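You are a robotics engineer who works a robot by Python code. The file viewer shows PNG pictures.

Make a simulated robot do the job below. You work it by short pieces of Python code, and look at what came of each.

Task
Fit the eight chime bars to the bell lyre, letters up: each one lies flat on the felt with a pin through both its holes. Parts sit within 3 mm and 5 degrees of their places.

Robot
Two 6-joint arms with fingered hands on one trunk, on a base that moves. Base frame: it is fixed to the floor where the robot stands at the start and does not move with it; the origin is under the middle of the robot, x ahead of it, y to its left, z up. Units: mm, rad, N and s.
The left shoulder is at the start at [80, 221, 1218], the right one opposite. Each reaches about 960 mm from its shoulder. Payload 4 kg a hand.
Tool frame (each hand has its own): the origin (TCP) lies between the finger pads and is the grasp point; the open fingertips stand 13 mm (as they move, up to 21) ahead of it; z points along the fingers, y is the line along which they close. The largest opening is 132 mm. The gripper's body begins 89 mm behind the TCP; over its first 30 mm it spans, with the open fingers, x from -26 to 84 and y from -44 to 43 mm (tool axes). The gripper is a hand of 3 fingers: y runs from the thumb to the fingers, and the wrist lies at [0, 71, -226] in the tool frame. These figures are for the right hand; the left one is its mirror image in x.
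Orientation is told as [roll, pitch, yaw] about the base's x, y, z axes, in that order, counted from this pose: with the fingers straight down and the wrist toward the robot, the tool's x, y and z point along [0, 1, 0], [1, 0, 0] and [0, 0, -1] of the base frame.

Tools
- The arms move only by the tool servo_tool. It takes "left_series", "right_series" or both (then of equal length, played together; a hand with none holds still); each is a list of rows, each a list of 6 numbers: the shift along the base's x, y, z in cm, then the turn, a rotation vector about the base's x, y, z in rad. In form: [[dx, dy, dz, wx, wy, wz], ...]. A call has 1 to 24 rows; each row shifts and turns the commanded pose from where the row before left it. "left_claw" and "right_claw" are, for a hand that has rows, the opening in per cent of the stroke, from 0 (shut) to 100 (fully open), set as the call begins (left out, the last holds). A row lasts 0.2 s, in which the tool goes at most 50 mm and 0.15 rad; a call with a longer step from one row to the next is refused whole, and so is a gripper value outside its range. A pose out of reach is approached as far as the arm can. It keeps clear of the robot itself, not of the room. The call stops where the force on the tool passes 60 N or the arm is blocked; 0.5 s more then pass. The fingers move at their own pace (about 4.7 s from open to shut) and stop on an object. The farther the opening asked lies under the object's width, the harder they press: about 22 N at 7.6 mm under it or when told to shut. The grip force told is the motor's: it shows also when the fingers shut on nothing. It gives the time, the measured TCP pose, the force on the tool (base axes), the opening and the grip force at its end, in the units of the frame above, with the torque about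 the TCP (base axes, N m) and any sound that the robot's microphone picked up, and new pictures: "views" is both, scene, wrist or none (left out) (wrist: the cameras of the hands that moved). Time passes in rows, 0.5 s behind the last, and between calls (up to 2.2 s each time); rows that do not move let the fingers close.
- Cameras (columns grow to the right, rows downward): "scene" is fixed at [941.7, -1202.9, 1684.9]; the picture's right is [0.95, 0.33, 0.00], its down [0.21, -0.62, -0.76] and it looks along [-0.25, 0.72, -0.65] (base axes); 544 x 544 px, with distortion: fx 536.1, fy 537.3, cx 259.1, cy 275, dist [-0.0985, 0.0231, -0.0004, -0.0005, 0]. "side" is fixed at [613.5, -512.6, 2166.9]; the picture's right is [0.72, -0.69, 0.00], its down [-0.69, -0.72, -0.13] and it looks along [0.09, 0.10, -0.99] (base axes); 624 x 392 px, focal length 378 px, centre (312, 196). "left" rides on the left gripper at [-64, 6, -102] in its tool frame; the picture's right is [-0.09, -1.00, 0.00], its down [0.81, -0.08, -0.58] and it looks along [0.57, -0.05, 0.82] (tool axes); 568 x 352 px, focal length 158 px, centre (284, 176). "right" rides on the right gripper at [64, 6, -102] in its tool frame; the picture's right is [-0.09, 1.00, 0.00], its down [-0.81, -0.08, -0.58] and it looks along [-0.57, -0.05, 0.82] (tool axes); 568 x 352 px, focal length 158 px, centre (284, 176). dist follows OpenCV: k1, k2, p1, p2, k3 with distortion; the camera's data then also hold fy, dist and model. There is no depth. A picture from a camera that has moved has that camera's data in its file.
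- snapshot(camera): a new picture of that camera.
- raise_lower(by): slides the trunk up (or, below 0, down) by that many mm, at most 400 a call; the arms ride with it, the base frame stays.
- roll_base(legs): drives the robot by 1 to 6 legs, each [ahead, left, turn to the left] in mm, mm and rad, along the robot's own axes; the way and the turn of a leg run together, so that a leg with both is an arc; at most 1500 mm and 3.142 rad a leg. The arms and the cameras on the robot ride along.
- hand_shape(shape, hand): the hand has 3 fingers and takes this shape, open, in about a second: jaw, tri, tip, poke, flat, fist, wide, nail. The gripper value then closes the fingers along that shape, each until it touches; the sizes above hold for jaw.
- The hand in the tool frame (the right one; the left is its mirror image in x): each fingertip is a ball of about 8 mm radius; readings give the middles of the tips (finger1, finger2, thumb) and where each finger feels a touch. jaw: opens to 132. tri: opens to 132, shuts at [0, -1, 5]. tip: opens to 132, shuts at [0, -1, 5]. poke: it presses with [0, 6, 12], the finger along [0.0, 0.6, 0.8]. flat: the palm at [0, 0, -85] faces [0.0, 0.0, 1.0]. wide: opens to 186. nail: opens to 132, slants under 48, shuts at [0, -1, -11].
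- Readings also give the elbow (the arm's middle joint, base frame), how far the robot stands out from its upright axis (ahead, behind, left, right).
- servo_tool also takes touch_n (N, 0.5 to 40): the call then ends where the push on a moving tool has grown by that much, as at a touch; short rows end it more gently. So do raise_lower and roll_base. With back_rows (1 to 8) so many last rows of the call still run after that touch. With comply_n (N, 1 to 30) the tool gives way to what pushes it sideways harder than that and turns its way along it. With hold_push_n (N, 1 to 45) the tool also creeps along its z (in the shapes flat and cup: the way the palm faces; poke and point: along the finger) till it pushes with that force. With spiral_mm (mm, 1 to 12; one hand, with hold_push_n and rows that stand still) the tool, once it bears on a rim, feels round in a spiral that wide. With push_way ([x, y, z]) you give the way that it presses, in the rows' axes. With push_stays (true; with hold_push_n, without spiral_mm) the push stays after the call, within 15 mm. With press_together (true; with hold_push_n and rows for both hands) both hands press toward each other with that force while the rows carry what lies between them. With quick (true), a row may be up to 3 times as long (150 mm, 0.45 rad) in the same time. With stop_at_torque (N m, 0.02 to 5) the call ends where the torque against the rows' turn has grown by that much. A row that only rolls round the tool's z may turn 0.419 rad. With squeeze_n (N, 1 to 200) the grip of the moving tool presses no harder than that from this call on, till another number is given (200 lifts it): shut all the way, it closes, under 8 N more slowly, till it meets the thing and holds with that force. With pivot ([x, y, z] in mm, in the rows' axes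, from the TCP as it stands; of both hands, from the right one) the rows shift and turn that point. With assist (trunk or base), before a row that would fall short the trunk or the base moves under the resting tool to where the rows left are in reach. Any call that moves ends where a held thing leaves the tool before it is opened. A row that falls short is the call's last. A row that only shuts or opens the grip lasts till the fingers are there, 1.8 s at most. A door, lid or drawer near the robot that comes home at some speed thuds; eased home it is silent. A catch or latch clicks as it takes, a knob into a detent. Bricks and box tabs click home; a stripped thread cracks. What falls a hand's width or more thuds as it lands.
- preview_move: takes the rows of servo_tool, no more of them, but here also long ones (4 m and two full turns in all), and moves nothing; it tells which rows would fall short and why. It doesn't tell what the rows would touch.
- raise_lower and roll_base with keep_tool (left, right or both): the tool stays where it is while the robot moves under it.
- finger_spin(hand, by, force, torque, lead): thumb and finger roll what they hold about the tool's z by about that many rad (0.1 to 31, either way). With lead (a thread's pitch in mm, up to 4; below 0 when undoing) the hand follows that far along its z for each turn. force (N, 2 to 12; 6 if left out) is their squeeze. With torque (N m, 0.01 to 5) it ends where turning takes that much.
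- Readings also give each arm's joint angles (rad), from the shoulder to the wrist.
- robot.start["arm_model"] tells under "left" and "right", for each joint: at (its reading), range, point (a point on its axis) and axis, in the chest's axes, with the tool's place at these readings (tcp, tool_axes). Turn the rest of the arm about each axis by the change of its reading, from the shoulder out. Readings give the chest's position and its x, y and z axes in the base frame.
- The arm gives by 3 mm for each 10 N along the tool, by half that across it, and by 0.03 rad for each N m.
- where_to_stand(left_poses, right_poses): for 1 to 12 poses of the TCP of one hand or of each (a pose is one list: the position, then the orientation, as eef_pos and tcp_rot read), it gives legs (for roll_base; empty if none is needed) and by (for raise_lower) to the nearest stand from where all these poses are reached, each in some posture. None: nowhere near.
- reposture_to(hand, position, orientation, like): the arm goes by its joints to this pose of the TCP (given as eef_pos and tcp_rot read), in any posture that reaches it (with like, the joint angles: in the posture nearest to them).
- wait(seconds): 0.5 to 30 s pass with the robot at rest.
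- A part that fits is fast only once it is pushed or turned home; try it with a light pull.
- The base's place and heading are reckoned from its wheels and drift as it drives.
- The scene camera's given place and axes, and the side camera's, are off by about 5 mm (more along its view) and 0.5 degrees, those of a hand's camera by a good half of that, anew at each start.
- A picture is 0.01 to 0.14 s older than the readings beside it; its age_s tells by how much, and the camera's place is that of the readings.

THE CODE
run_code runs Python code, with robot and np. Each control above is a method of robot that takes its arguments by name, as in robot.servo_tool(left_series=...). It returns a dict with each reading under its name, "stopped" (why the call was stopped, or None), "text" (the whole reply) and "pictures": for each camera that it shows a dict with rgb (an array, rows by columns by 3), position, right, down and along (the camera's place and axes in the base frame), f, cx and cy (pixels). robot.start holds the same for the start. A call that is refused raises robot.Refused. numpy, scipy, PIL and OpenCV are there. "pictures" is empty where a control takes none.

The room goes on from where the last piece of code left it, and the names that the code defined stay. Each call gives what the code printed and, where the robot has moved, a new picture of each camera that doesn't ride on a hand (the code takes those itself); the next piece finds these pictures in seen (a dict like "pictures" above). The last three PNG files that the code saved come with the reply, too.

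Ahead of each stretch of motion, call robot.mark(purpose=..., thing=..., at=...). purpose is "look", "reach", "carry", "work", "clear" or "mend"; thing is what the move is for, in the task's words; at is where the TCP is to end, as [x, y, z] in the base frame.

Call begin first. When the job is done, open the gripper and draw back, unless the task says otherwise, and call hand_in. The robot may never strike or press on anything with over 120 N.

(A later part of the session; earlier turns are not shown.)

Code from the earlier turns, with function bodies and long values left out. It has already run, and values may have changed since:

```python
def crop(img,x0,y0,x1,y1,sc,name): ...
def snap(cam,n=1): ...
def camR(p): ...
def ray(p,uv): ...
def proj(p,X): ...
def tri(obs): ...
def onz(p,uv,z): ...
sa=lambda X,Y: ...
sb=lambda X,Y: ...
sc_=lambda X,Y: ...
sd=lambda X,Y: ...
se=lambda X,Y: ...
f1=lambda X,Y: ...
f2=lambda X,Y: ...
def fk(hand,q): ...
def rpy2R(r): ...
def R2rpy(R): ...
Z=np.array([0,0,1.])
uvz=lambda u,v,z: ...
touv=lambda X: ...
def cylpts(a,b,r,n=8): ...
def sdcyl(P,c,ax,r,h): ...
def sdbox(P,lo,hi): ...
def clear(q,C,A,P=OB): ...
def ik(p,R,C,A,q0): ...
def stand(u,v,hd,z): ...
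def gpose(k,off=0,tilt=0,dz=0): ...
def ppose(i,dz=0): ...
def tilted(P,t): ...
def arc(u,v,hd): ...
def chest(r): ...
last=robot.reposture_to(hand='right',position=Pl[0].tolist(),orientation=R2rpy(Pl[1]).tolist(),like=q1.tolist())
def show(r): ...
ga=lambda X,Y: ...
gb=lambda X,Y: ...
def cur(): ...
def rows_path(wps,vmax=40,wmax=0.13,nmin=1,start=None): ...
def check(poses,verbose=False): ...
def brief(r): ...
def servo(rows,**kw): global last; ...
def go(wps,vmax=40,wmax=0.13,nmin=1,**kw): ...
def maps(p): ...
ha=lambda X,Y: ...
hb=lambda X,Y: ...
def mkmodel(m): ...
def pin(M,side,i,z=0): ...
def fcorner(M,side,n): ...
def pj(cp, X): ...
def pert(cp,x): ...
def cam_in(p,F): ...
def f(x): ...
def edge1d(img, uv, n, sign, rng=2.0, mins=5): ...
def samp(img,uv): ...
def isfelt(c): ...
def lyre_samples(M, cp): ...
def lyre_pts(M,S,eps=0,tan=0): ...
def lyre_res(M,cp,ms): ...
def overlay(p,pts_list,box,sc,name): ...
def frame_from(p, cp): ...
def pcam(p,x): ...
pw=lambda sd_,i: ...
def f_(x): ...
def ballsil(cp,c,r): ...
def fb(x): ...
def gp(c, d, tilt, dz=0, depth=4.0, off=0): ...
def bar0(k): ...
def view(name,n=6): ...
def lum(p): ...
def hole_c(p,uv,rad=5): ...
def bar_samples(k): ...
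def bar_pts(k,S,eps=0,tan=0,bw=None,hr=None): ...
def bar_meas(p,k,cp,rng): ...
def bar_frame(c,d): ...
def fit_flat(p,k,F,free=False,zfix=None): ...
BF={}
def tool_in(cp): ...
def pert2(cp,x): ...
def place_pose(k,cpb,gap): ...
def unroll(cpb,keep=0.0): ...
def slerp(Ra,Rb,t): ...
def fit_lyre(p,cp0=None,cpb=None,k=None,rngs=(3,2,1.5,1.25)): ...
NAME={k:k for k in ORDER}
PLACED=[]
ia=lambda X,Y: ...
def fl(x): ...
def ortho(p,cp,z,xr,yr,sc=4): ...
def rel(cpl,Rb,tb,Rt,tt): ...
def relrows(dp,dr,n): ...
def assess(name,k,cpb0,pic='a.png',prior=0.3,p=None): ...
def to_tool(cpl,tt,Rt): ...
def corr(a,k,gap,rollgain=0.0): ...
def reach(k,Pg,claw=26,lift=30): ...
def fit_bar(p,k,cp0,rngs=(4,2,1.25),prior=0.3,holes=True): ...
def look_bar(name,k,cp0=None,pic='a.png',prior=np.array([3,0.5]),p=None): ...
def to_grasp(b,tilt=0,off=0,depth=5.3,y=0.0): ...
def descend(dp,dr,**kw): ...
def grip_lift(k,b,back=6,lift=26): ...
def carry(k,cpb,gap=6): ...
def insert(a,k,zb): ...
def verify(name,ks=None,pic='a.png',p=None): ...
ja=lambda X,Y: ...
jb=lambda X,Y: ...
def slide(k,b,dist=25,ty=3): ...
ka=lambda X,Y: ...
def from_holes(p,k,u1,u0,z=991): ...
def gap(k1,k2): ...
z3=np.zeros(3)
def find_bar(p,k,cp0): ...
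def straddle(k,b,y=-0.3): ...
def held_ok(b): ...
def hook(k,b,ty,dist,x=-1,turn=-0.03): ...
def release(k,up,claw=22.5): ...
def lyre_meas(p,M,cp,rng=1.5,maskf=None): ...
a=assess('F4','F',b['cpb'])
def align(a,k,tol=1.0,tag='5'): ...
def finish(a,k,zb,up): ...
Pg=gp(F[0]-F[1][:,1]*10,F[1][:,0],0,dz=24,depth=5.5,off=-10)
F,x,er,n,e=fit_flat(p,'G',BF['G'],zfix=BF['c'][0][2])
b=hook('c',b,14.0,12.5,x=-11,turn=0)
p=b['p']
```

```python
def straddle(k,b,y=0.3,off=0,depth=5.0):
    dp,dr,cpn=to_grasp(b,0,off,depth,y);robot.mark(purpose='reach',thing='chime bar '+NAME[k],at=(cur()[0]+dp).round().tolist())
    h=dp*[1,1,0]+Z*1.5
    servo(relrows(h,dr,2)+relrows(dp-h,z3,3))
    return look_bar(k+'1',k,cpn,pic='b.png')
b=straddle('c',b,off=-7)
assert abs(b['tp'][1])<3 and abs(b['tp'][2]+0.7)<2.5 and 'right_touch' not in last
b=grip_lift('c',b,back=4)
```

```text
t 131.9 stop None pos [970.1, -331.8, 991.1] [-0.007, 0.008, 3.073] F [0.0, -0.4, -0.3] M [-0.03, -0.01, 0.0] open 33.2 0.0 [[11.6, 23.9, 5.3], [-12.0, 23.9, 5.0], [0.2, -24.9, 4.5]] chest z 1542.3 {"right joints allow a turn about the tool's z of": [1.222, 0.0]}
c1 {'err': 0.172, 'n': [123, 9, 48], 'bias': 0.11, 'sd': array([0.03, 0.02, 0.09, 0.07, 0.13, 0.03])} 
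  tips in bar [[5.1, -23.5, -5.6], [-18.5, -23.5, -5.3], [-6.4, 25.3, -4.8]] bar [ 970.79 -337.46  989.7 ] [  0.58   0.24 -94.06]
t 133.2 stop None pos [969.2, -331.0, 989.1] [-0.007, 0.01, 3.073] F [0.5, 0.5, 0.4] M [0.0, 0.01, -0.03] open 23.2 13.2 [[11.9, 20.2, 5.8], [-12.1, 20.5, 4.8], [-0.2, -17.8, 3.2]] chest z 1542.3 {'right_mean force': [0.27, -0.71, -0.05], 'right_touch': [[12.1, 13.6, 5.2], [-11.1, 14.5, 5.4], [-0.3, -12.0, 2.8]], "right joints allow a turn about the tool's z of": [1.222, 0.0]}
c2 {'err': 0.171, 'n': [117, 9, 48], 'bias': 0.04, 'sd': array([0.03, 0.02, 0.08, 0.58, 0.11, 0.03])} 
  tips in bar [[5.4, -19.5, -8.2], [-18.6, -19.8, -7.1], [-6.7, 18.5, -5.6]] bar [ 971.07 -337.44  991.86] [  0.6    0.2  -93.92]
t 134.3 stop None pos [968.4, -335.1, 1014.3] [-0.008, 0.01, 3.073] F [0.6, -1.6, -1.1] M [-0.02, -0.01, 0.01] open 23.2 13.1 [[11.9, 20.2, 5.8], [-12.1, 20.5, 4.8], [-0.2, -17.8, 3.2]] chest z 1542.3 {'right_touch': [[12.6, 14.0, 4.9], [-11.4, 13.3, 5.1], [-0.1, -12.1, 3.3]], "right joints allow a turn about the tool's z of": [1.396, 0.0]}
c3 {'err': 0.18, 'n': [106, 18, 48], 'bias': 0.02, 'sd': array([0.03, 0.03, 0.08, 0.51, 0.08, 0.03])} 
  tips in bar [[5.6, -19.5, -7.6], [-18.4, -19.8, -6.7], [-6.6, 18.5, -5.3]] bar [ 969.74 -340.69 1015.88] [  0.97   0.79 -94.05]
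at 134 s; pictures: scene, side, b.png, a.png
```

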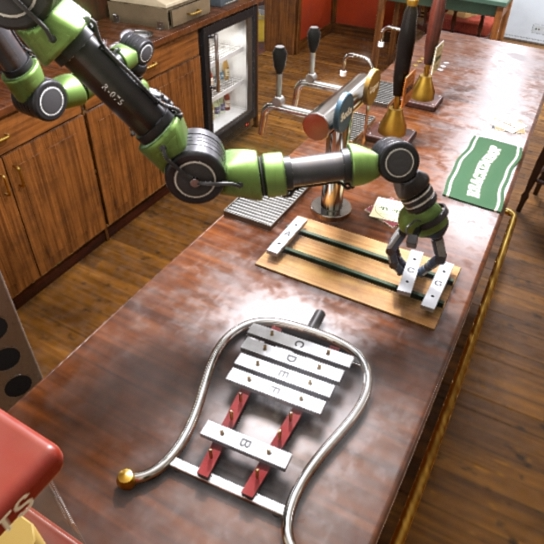

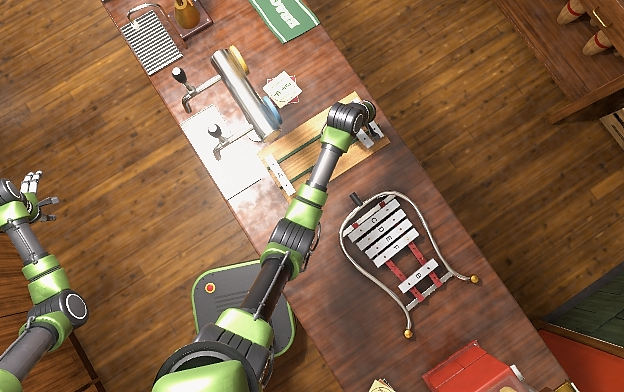

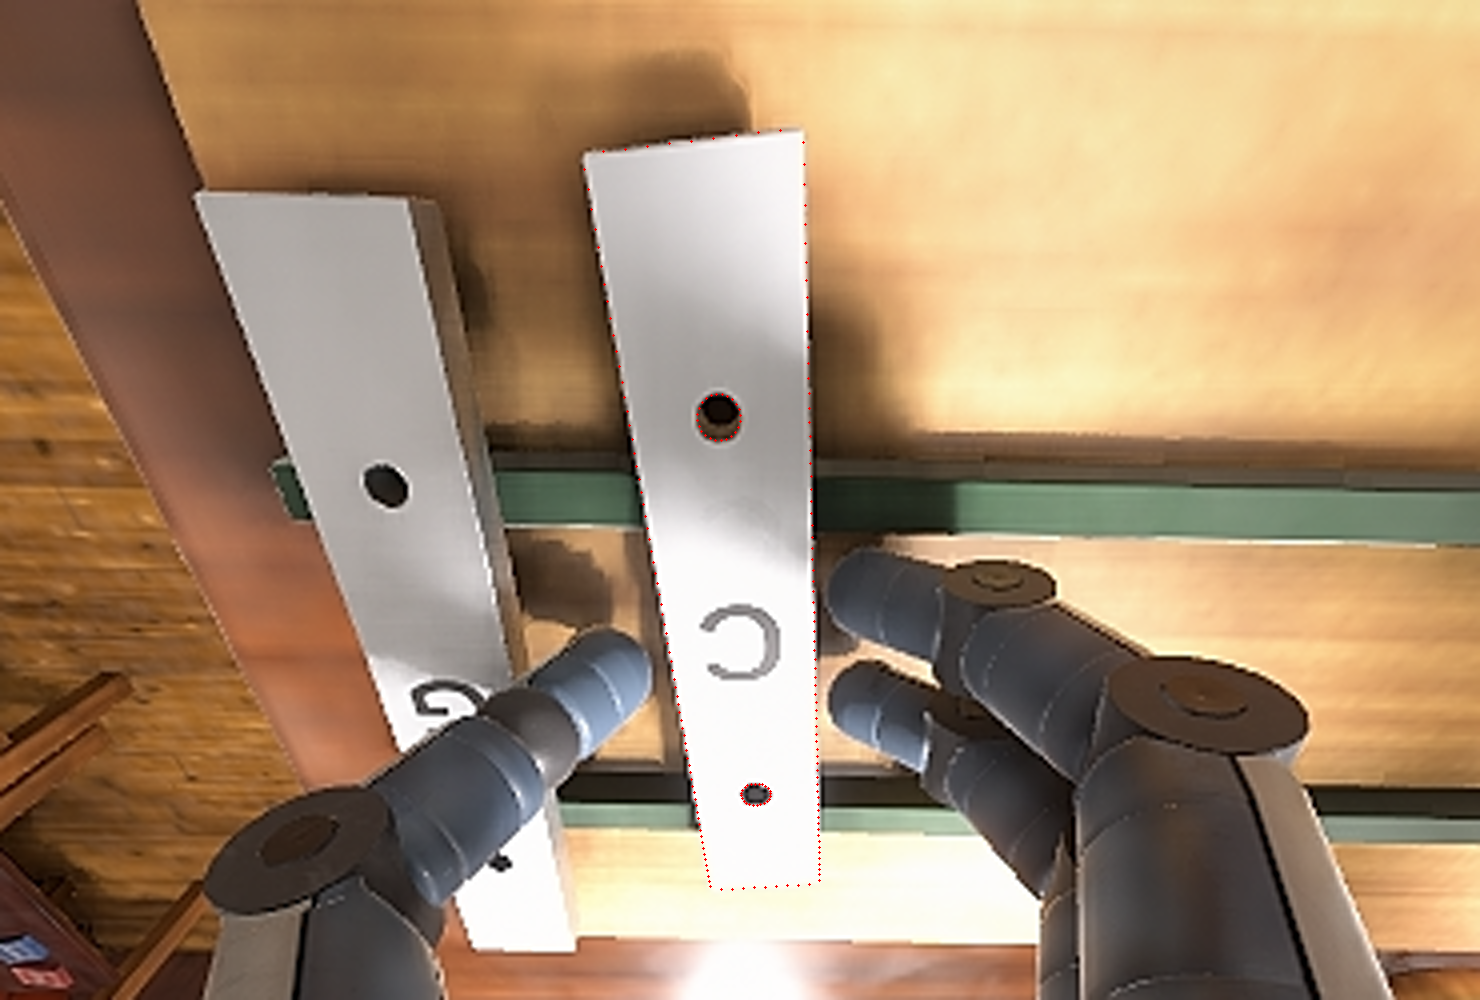

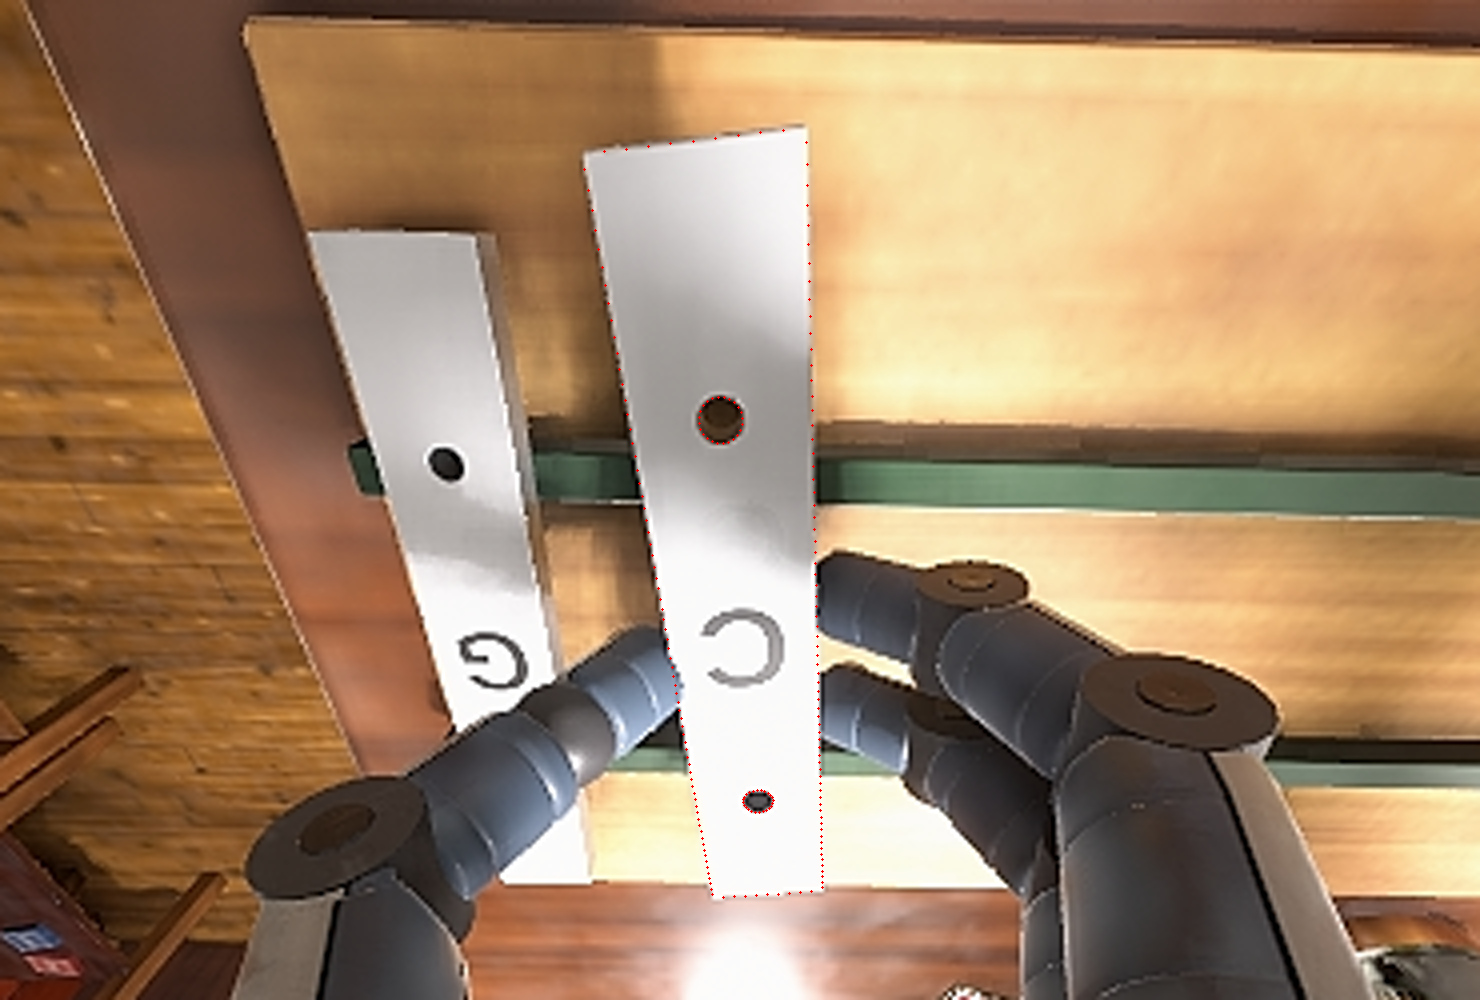

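```python
carry('c',b['cpb'],gap=7);a=assess('c4','c',b['cpb'])
```

```text
rows 21 clearance,margin (np.float64(97.7), np.float64(0.06))
t 139.0 stop None pos [791.7, -834.8, 1021.3] [0.005, 0.001, 1.476] F [0.2, 0.6, -1.6] M [-0.02, 0.0, 0.0] open 23.9 13.7 [[11.9, 20.2, 5.8], [-12.1, 20.5, 4.8], [-0.2, -17.8, 3.2]] chest z 1542.3 {'right_touch': [[12.0, 13.6, 5.2], [-11.2, 13.2, 4.1], [0.4, -11.8, 3.2]], "right joints allow a turn about the tool's z of": [0.698, -0.698]}
bar {'err': 0.15, 'n': [132, 18, 48], 'bias': -0.05, 'sd': array([0.03, 0.02, 0.08, 0.49, 0.08, 0.02])}
lyre {'x': array([ 0.99,  1.6 , -0.49,  0.13,  0.13, -0.17]), 'err': 0.085, 'n': [111, 34, 7], 'sd': array([0.29, 0.25, 0.2 , 0.11, 0.13, 0.02])}
hole bottoms - pin tops: near [0.91 0.3  8.6 ] far [0.91 0.34 8.26] rot deg [0.11 0.26 0.03]
tips in bar [[5.4, -19.5, -8.1], [-18.6, -19.9, -7.1], [-6.8, 18.4, -5.6]]
at 139 s; pictures: scene, side, a.png
```

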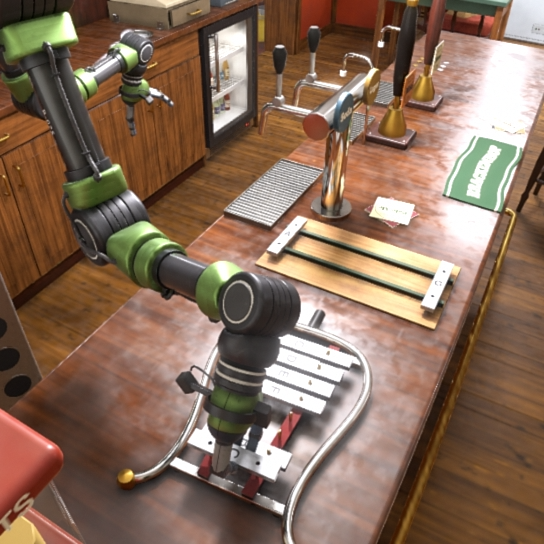

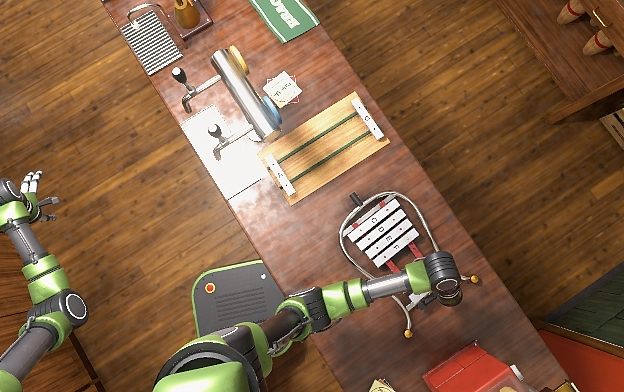

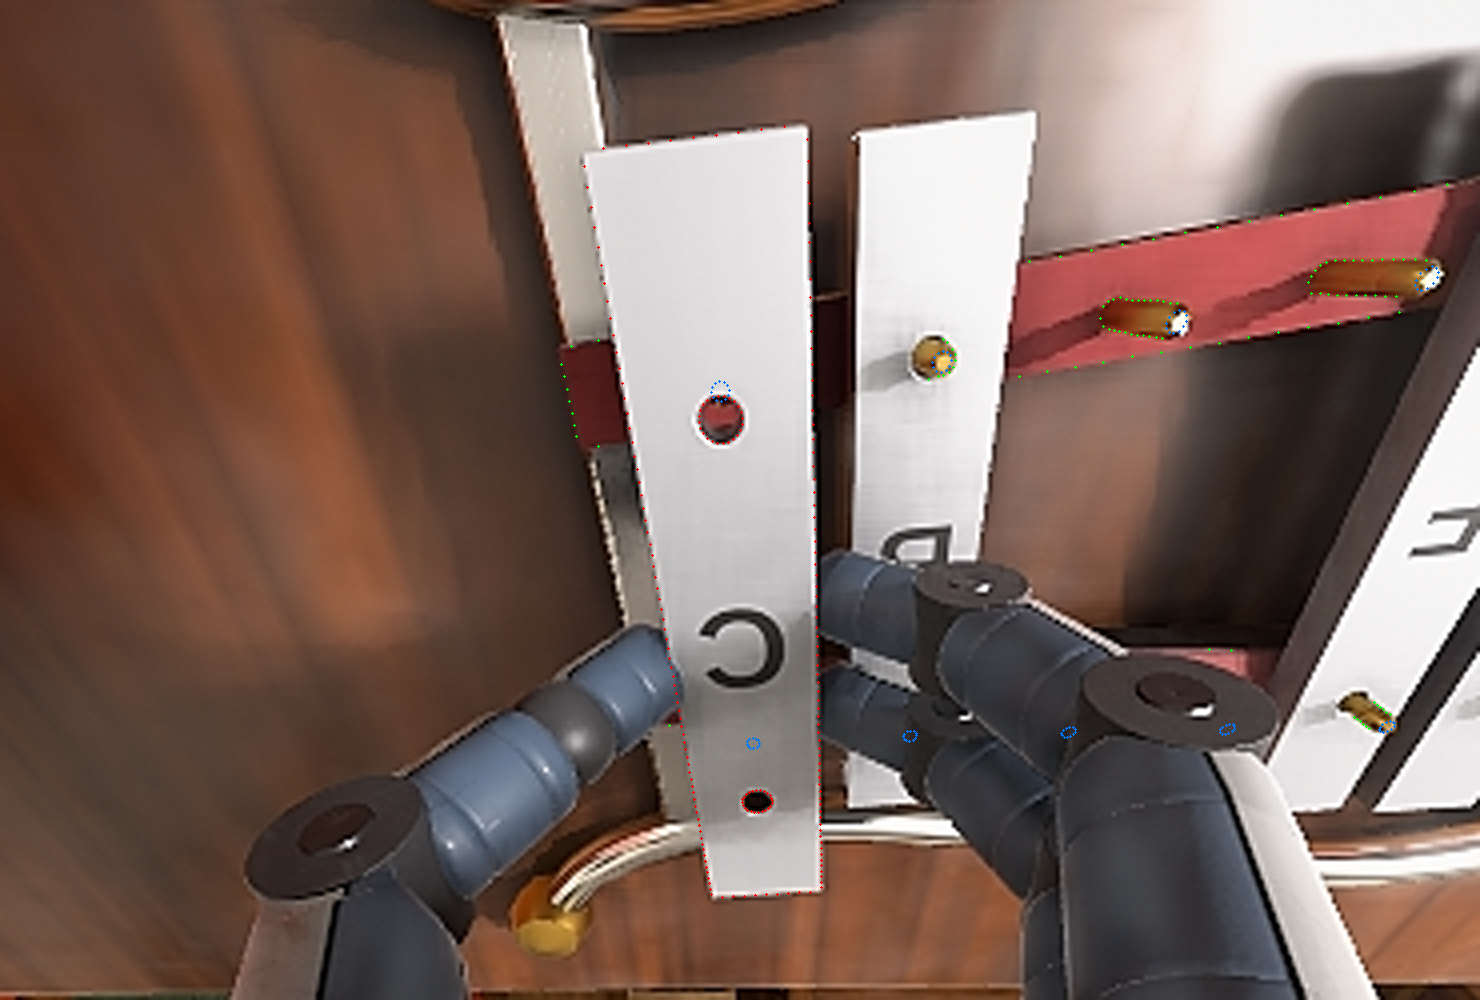

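```python
finish(a,'c',14.6,16)
```

```text
t 139.8 stop None pos [789.3, -835.2, 1016.9] [-0.001, 0.001, 1.476] F [0.0, 0.6, -0.8] M [0.04, 0.01, 0.01] open 23.9 13.1 [[11.9, 20.2, 5.8], [-12.1, 20.5, 4.8], [-0.2, -17.8, 3.2]] chest z 1542.3 {'right_touch': [[12.0, 13.7, 5.8], [-11.3, 14.4, 4.9], [-1.4, -11.9, 2.1]], "right joints allow a turn about the tool's z of": [0.698, -0.698]}
bar {'err': 0.154, 'n': [135, 18, 48], 'bias': -0.01, 'sd': array([0.03, 0.02, 0.07, 0.5 , 0.07, 0.02])}
lyre {'x': array([-0.53,  0.91,  0.39, -0.1 ,  0.13, -0.12]), 'err': 0.106, 'n': [106, 34, 7], 'sd': array([0.25, 0.19, 0.17, 0.09, 0.11, 0.02])}
hole bottoms - pin tops: near [ 0.09 -0.73  3.24] far [ 0.08 -0.68  3.08] rot deg [0.13 0.12 0.04]
tips in bar [[5.4, -19.6, -8.3], [-18.6, -20.0, -7.2], [-6.8, 18.4, -5.5]]
t 141.1 stop None pos [789.1, -834.4, 1008.0] [-0.002, -0.001, 1.476] F [-0.4, 0.0, -0.2] M [-0.02, 0.0, 0.0] open 23.9 13.1 [[11.9, 20.2, 5.8], [-12.1, 20.5, 4.8], [-0.2, -17.8, 3.2]] chest z 1542.3 {'right_touch': [[11.8, 13.5, 5.4], [-11.2, 13.4, 5.2], [-0.2, -11.7, 3.3]], "right joints allow a turn about the tool's z of": [0.873, -0.698]}
bar {'err': 0.144, 'n': [135, 18, 48], 'bias': -0.01, 'sd': array([0.02, 0.02, 0.07, 0.48, 0.07, 0.02])}
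lyre {'x': array([ 1.48,  1.52,  1.15, -0.15,  0.16, -0.11]), 'err': 0.126, 'n': [101, 36, 7], 'sd': array([0.22, 0.17, 0.15, 0.08, 0.11, 0.02])}
hole bottoms - pin tops: near [-0.37 -0.38 -5.19] far [-0.37 -0.41 -5.17] rot deg [ 0.06 -0.01 -0.02]
tips in bar [[5.4, -19.6, -8.2], [-18.6, -20.0, -7.2], [-6.9, 18.4, -5.6]]
t 143.1 stop None pos [790.6, -834.0, 1022.6] [-0.003, 0.001, 1.477] F [-0.4, -0.2, 0.0] M [0.02, -0.01, 0.02] open 30.8 0.0 [[12.3, 22.9, 4.9], [-12.6, 21.5, 5.0], [-0.4, -23.6, 3.9]] chest z 1542.3 {"right joints allow a turn about the tool's z of": [0.698, -0.698]}
lyre {'x': array([-0.73,  1.06, -0.4 , -0.01, -0.2 , -0.09]), 'err': 0.114, 'n': [126, 40, 8], 'sd': array([0.29, 0.24, 0.19, 0.1 , 0.13, 0.02])}
c off [0.58 0.64 0.03] rot [-0.   -0.11  0.14] 0.132 [140, 18, 0]
at 143 s; pictures: scene, side, a.png, b.png
```

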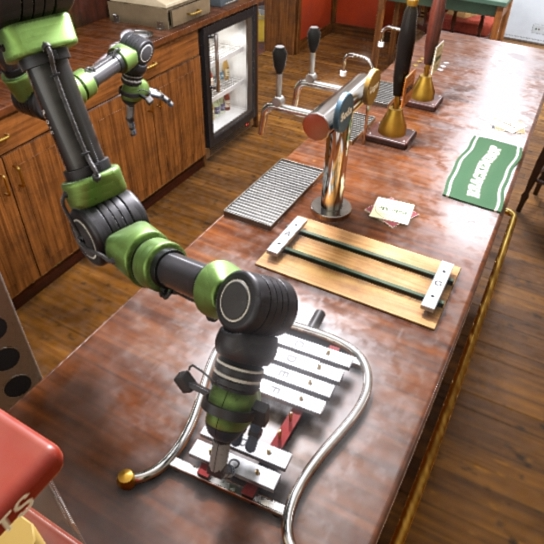

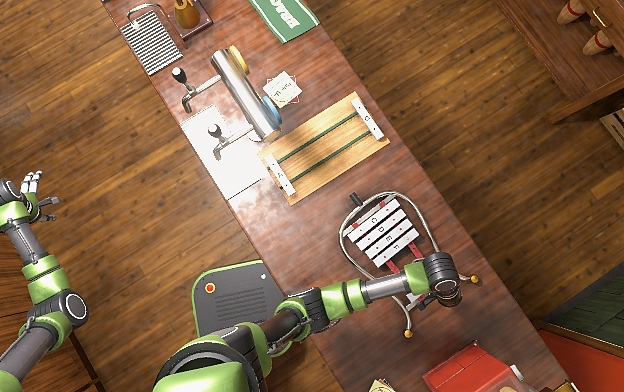

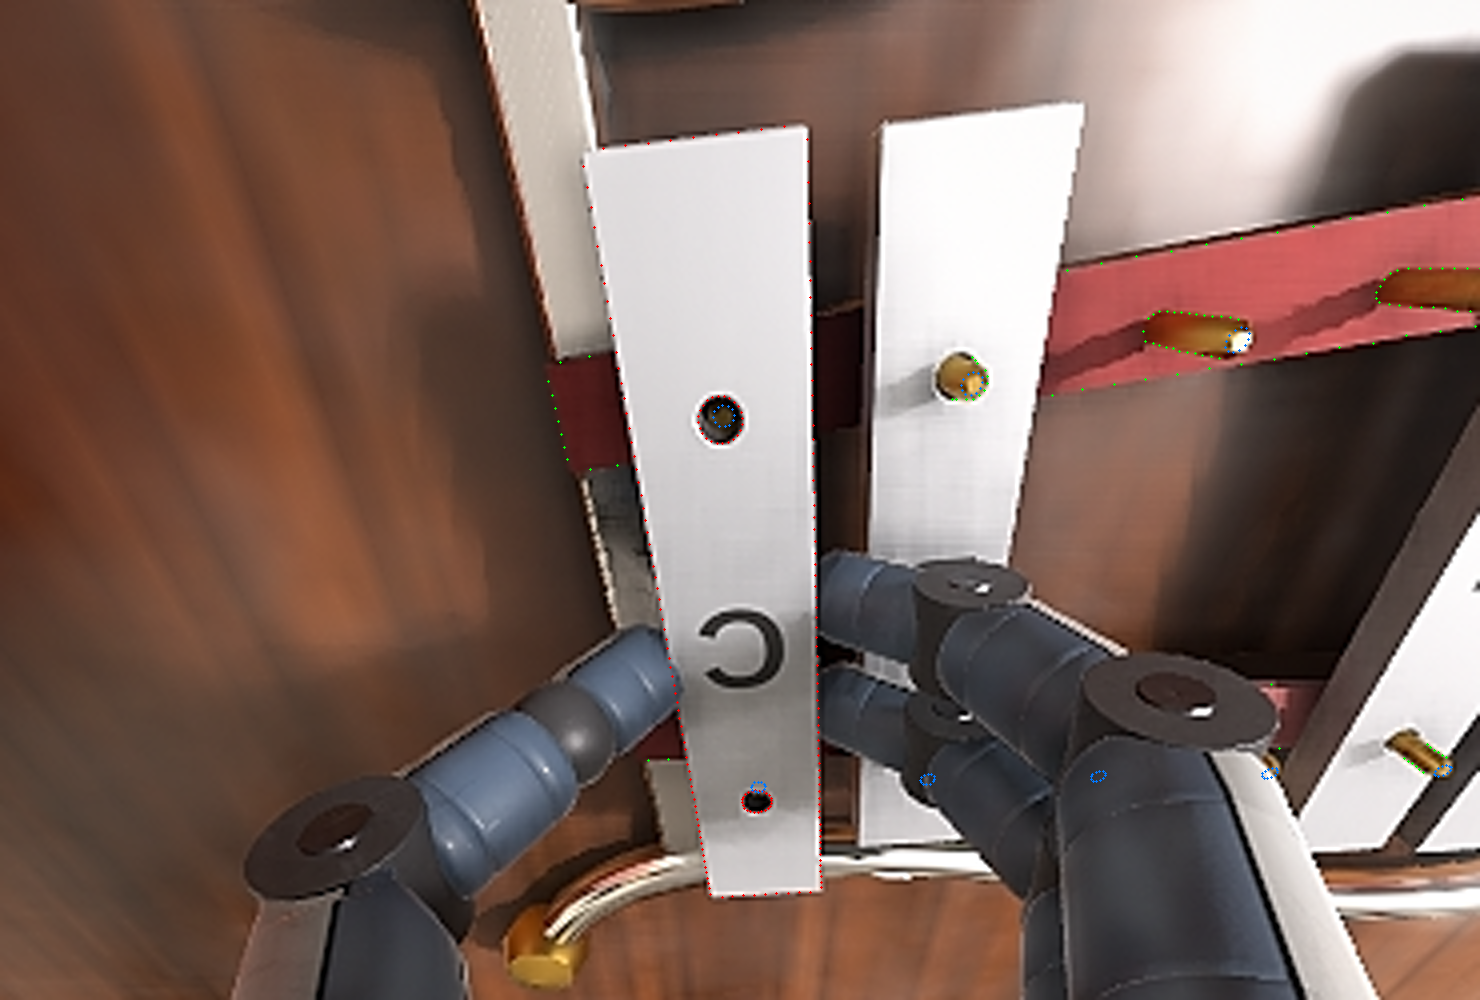

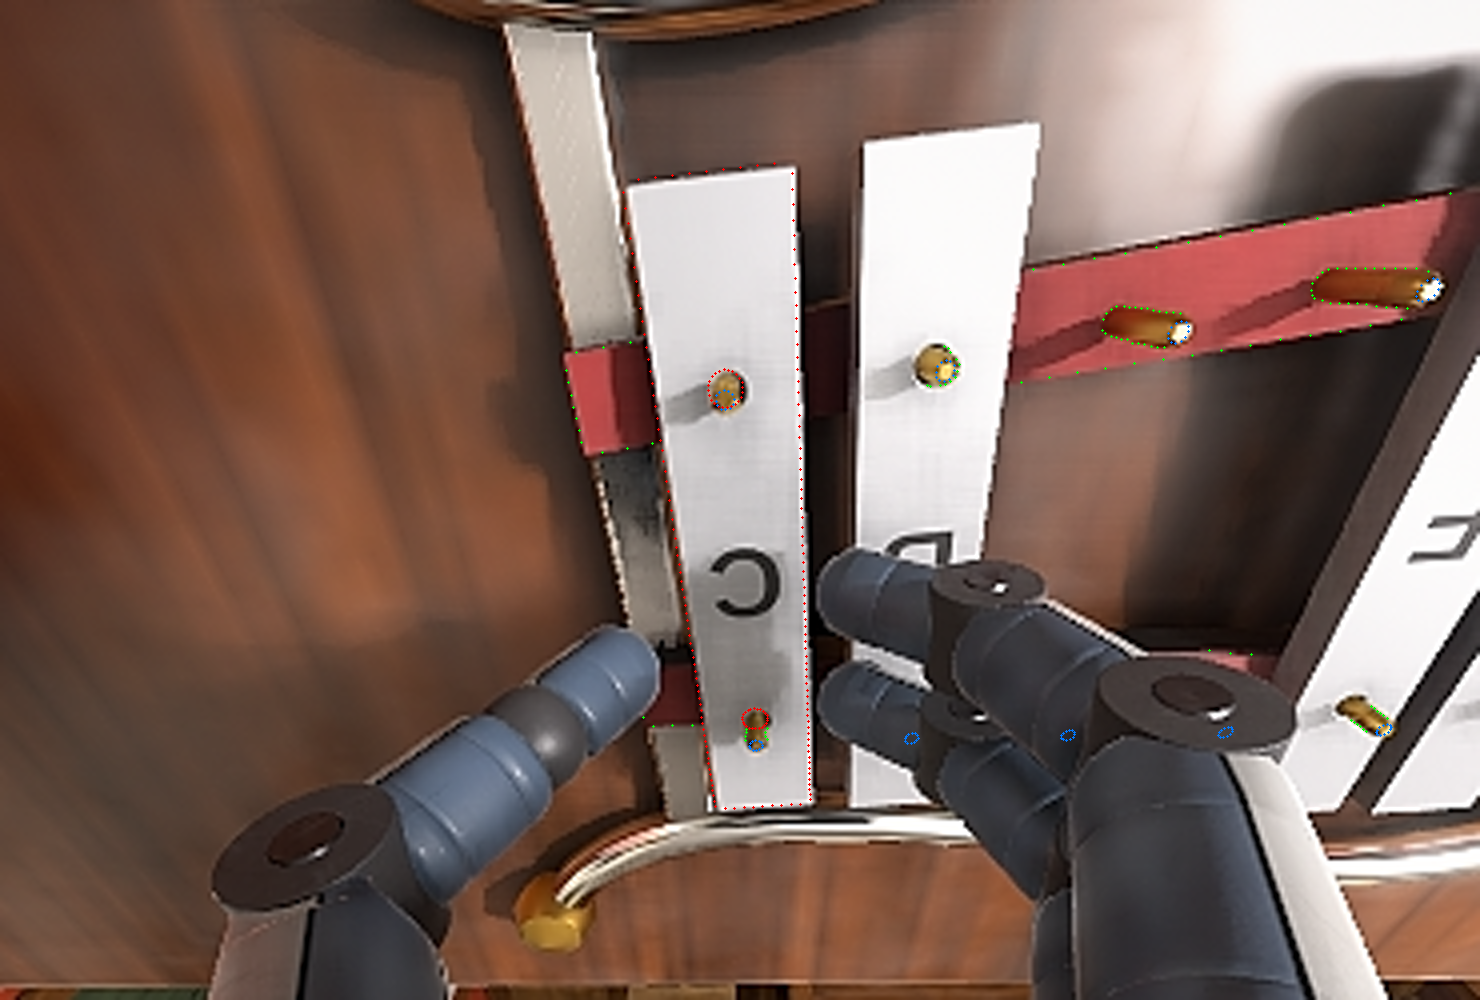

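```python
def reach(k,Pg,claw=26):
    p0,R0_=cur()
    robot.mark(purpose='reach',thing='chime bar '+NAME[k],at=(Pg[0]-Z*24).round().tolist())
    zt=1036;b=p0+(Pg[0]-p0)*0.07;b[2]=zt;c=p0+(Pg[0]-p0)*0.85;c[2]=zt-6
    go([(b,slerp(R0_,Pg[1],0.09)),(c,slerp(R0_,Pg[1],0.92)),Pg],right_claw=claw)
F=BF['G'];reach('G',gp(F[0],F[1][:,0],0,dz=24,depth=5.5),claw=27)
b=look_bar('G0','G',pic='b.png');assert b['ib']['err']<0.25
dp,dr,cpn=to_grasp(b,0,0,5.0,0);descend(dp,dr)
b=look_bar('G1','G',cpn,pic='b.png')
assert abs(b['tp'][1])<3 and abs(b['tp'][2]+0.7)<2.5 and 'right_touch' not in last
b=grip_lift('G',b,back=4)
```

```text
rows 15 clearance,margin (np.float64(114.1), np.float64(0.13))
t 146.5 stop None pos [1023.5, -331.8, 1014.5] [0.003, 0.001, 2.959] F [0.6, -0.3, 0.1] M [0.02, 0.0, 0.0] open 36.1 0.1 [[12.0, 25.8, 5.6], [-12.2, 25.4, 4.6], [0.3, -27.1, 3.4]] chest z 1541.1 {"right joints allow a turn about the tool's z of": [0.349, -0.175]}
G0 {'err': 0.183, 'n': [115, 18, 48], 'bias': 0.12, 'sd': array([0.04, 0.02, 0.12, 0.07, 0.11, 0.03])} 
  tips in bar [[12.9, -27.2, 16.7], [-11.3, -26.8, 17.6], [1.3, 25.7, 18.9]] bar [1028.38 -331.59  990.29] [   0.      0.26 -100.3 ]
t 148.1 stop None pos [1026.1, -330.2, 993.2] [-0.008, -0.006, 2.957] F [0.0, 1.3, -0.7] M [0.01, 0.02, 0.0] open 36.1 0.0 [[12.0, 25.8, 5.6], [-12.2, 25.4, 4.6], [0.3, -27.1, 3.4]] chest z 1541.1 {"right joints allow a turn about the tool's z of": [0.175, -0.175]}
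G1 {'err': 0.183, 'n': [120, 18, 48], 'bias': 0.12, 'sd': array([0.03, 0.02, 0.08, 0.07, 0.09, 0.03])} 
  tips in bar [[9.8, -26.2, -4.4], [-14.4, -25.8, -3.4], [-1.8, 26.7, -2.2]] bar [1027.87 -331.03  991.91] [  -0.35    0.21 -100.35]
t 149.3 stop None pos [1026.8, -329.4, 990.9] [-0.005, -0.008, 2.959] F [-0.1, -0.3, -0.2] M [0.0, 0.02, -0.03] open 25.7 13.3 [[12.1, 18.1, 4.8], [-11.9, 17.9, 5.2], [0.0, -18.7, 3.0]] chest z 1541.1 {'right_mean force': [-0.2, -0.3, 0.31], 'right_touch': [[11.2, 12.1, 5.2], [-11.6, 12.5, 3.6], [0.2, -12.6, 2.7]], "right joints allow a turn about the tool's z of": [0.175, -0.175]}
G2 {'err': 0.173, 'n': [119, 17, 48], 'bias': 0.06, 'sd': array([0.03, 0.03, 0.09, 0.75, 0.07, 0.02])} 
  tips in bar [[10.5, -18.7, -5.0], [-13.5, -18.4, -5.4], [-1.4, 18.2, -4.1]] bar [1028.73 -331.73  990.45] [   1.1     0.11 -100.17]
t 150.6 stop None pos [1026.3, -334.2, 1016.1] [-0.007, -0.006, 2.958] F [0.4, 0.6, -1.6] M [-0.01, 0.01, 0.03] open 24.7 13.0 [[12.1, 18.1, 4.8], [-11.9, 17.9, 5.2], [0.0, -18.7, 3.0]] chest z 1541.1 {'right_touch': [[10.9, 13.4, 6.1], [-12.5, 12.8, 3.7], [-0.1, -13.1, 3.4]], "right joints allow a turn about the tool's z of": [0.524, -0.175]}
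G3 {'err': 0.178, 'n': [103, 14, 48], 'bias': 0.04, 'sd': array([0.03, 0.03, 0.08, 0.82, 0.08, 0.02])} 
  tips in bar [[10.7, -18.8, -4.4], [-13.3, -18.4, -5.0], [-1.2, 18.2, -4.6]] bar [1027.46 -335.59 1017.31] [   2.77    0.86 -100.04]
at 151 s; pictures: scene, side, b.png, a.png
```

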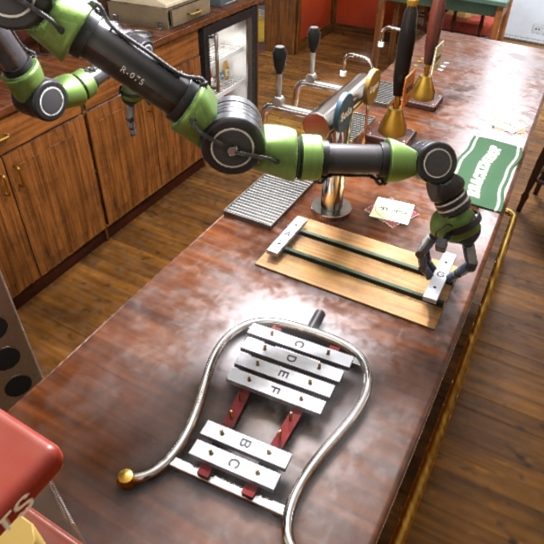

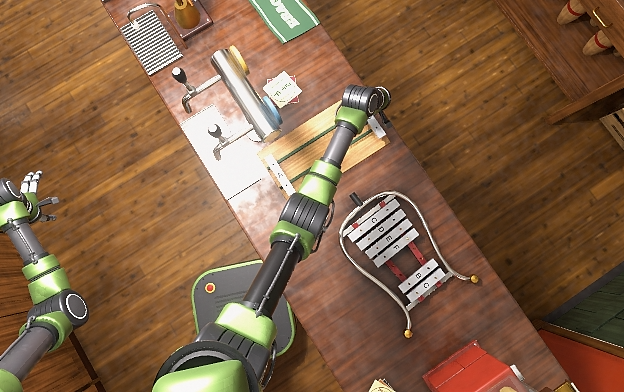

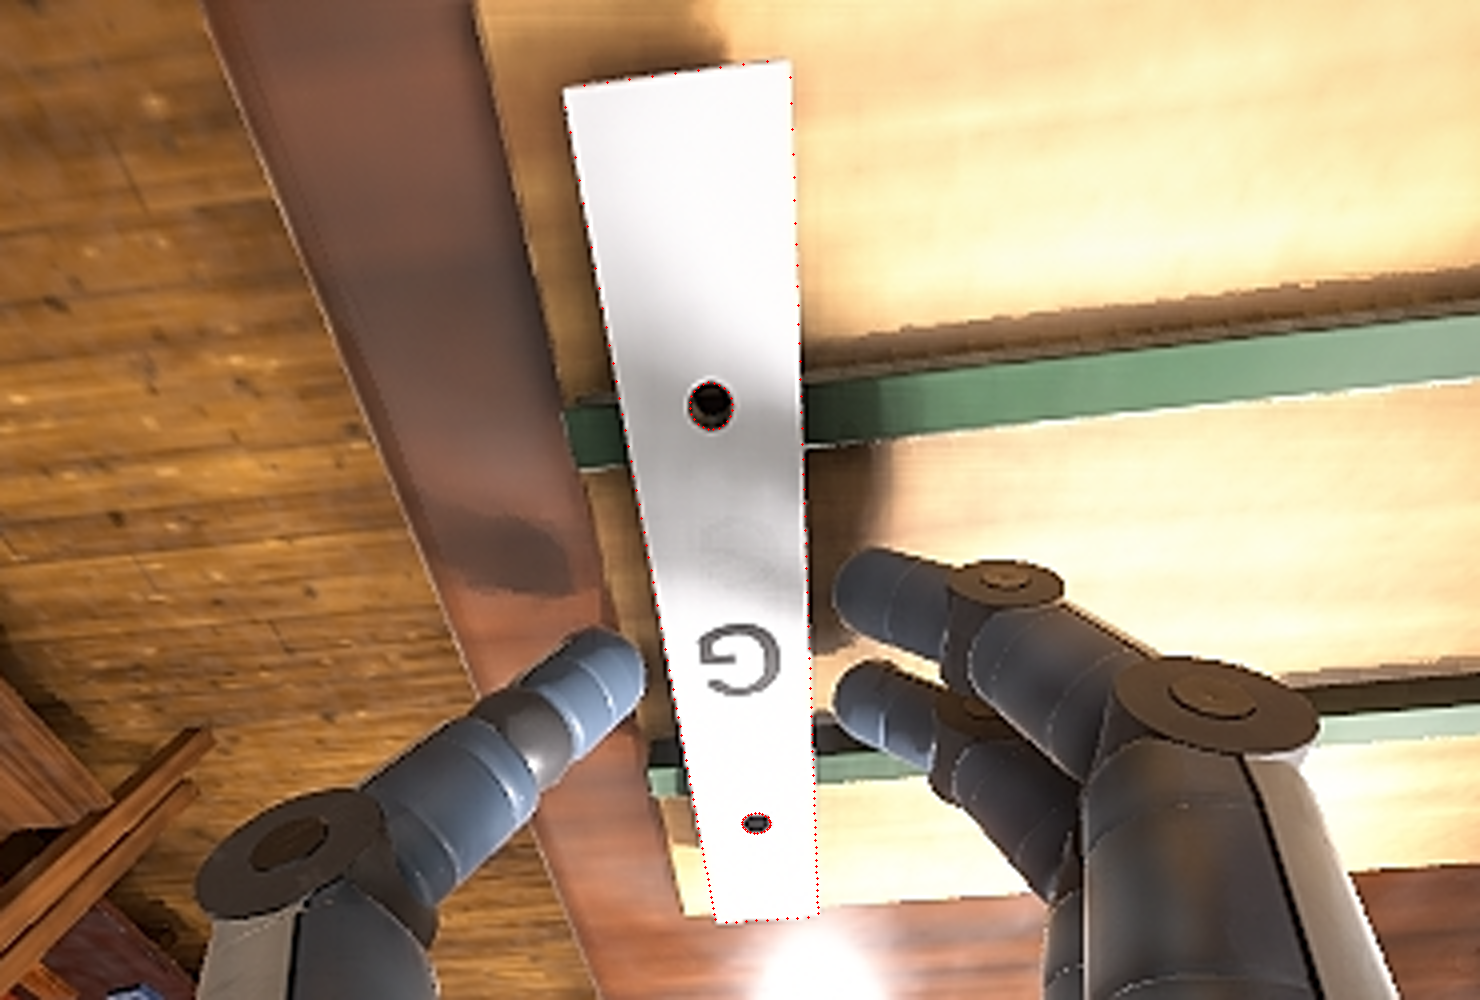

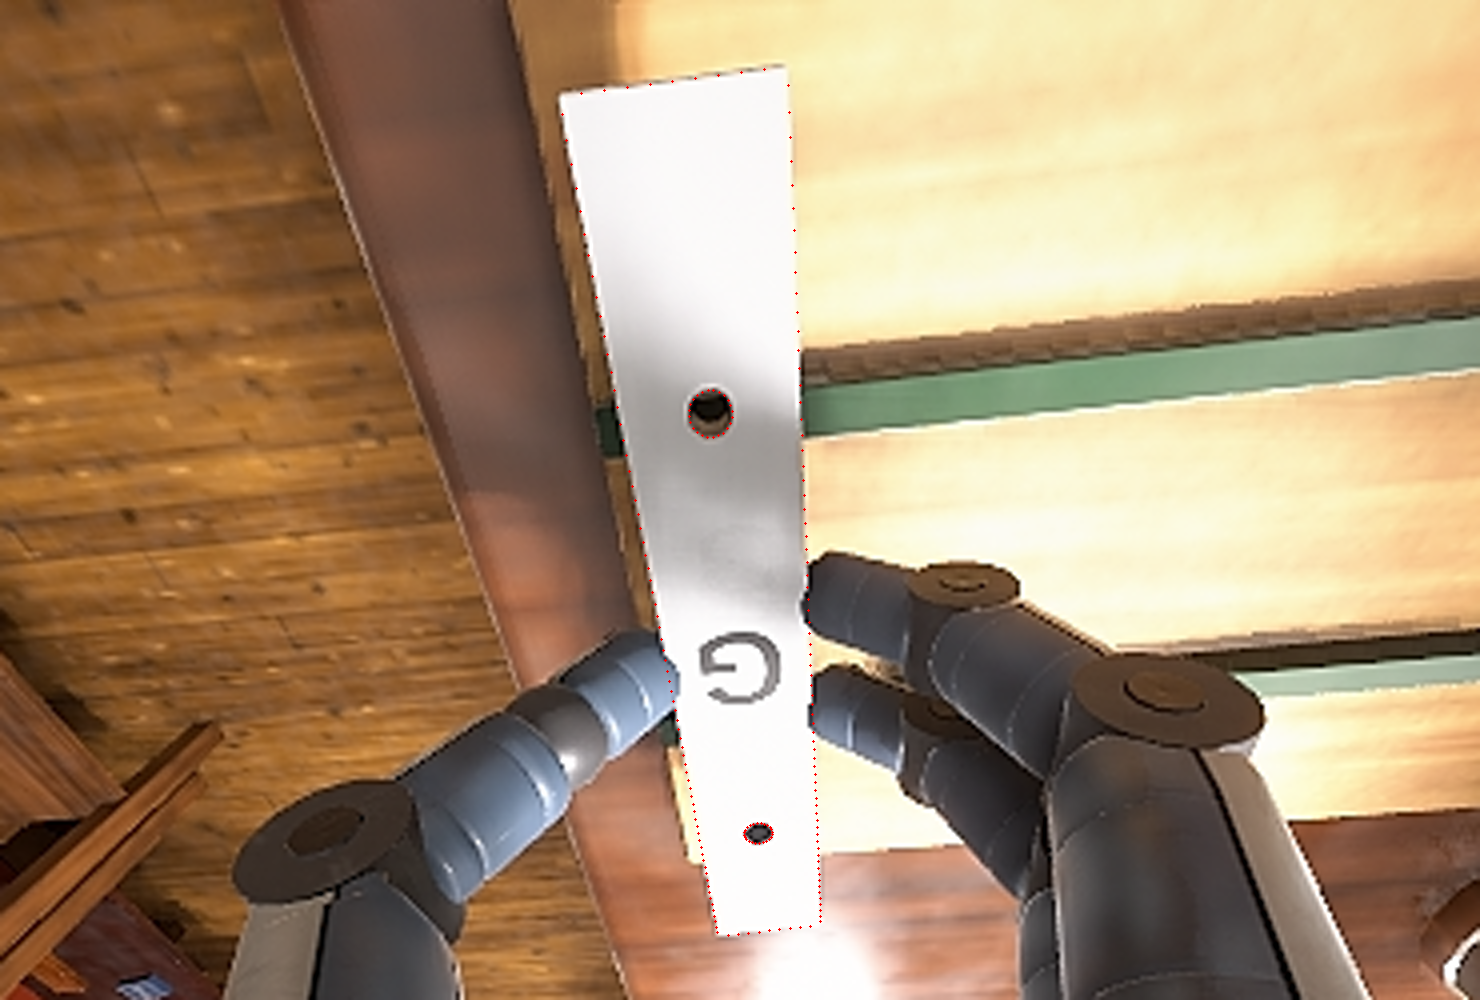

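```python
carry('G',b['cpb'],gap=7);a=assess('G4','G',b['cpb'])
```

```text
rows 19 clearance,margin (np.float64(121.7), np.float64(0.14))
t 155.1 stop None pos [796.3, -725.2, 1024.3] [0.008, 0.003, 1.476] F [0.1, 0.7, -1.1] M [0.0, -0.03, 0.01] open 24.7 12.7 [[12.1, 18.1, 4.8], [-11.9, 17.9, 5.2], [0.0, -18.7, 3.0]] chest z 1542.0 {'right_touch': [[10.4, 13.3, 5.2], [-11.8, 12.8, 3.3], [-0.3, -12.8, 2.7]], "right joints allow a turn about the tool's z of": [0.349, -0.873]}
bar {'err': 0.123, 'n': [129, 18, 48], 'bias': 0.0, 'sd': array([0.03, 0.02, 0.07, 0.53, 0.06, 0.02])}
lyre {'x': array([-0.56,  0.06,  0.07,  0.19, -0.03, -0.07]), 'err': 0.129, 'n': [83, 12, 21], 'sd': array([0.14, 0.12, 0.08, 0.03, 0.07, 0.01])}
hole bottoms - pin tops: near [ 0.43 -0.28  9.  ] far [0.42 0.54 8.76] rot deg [-2.31  0.15  0.55]
tips in bar [[10.5, -18.7, -4.7], [-13.5, -18.4, -5.3], [-1.4, 18.2, -4.5]]
at 155 s; pictures: scene, side, a.png
```

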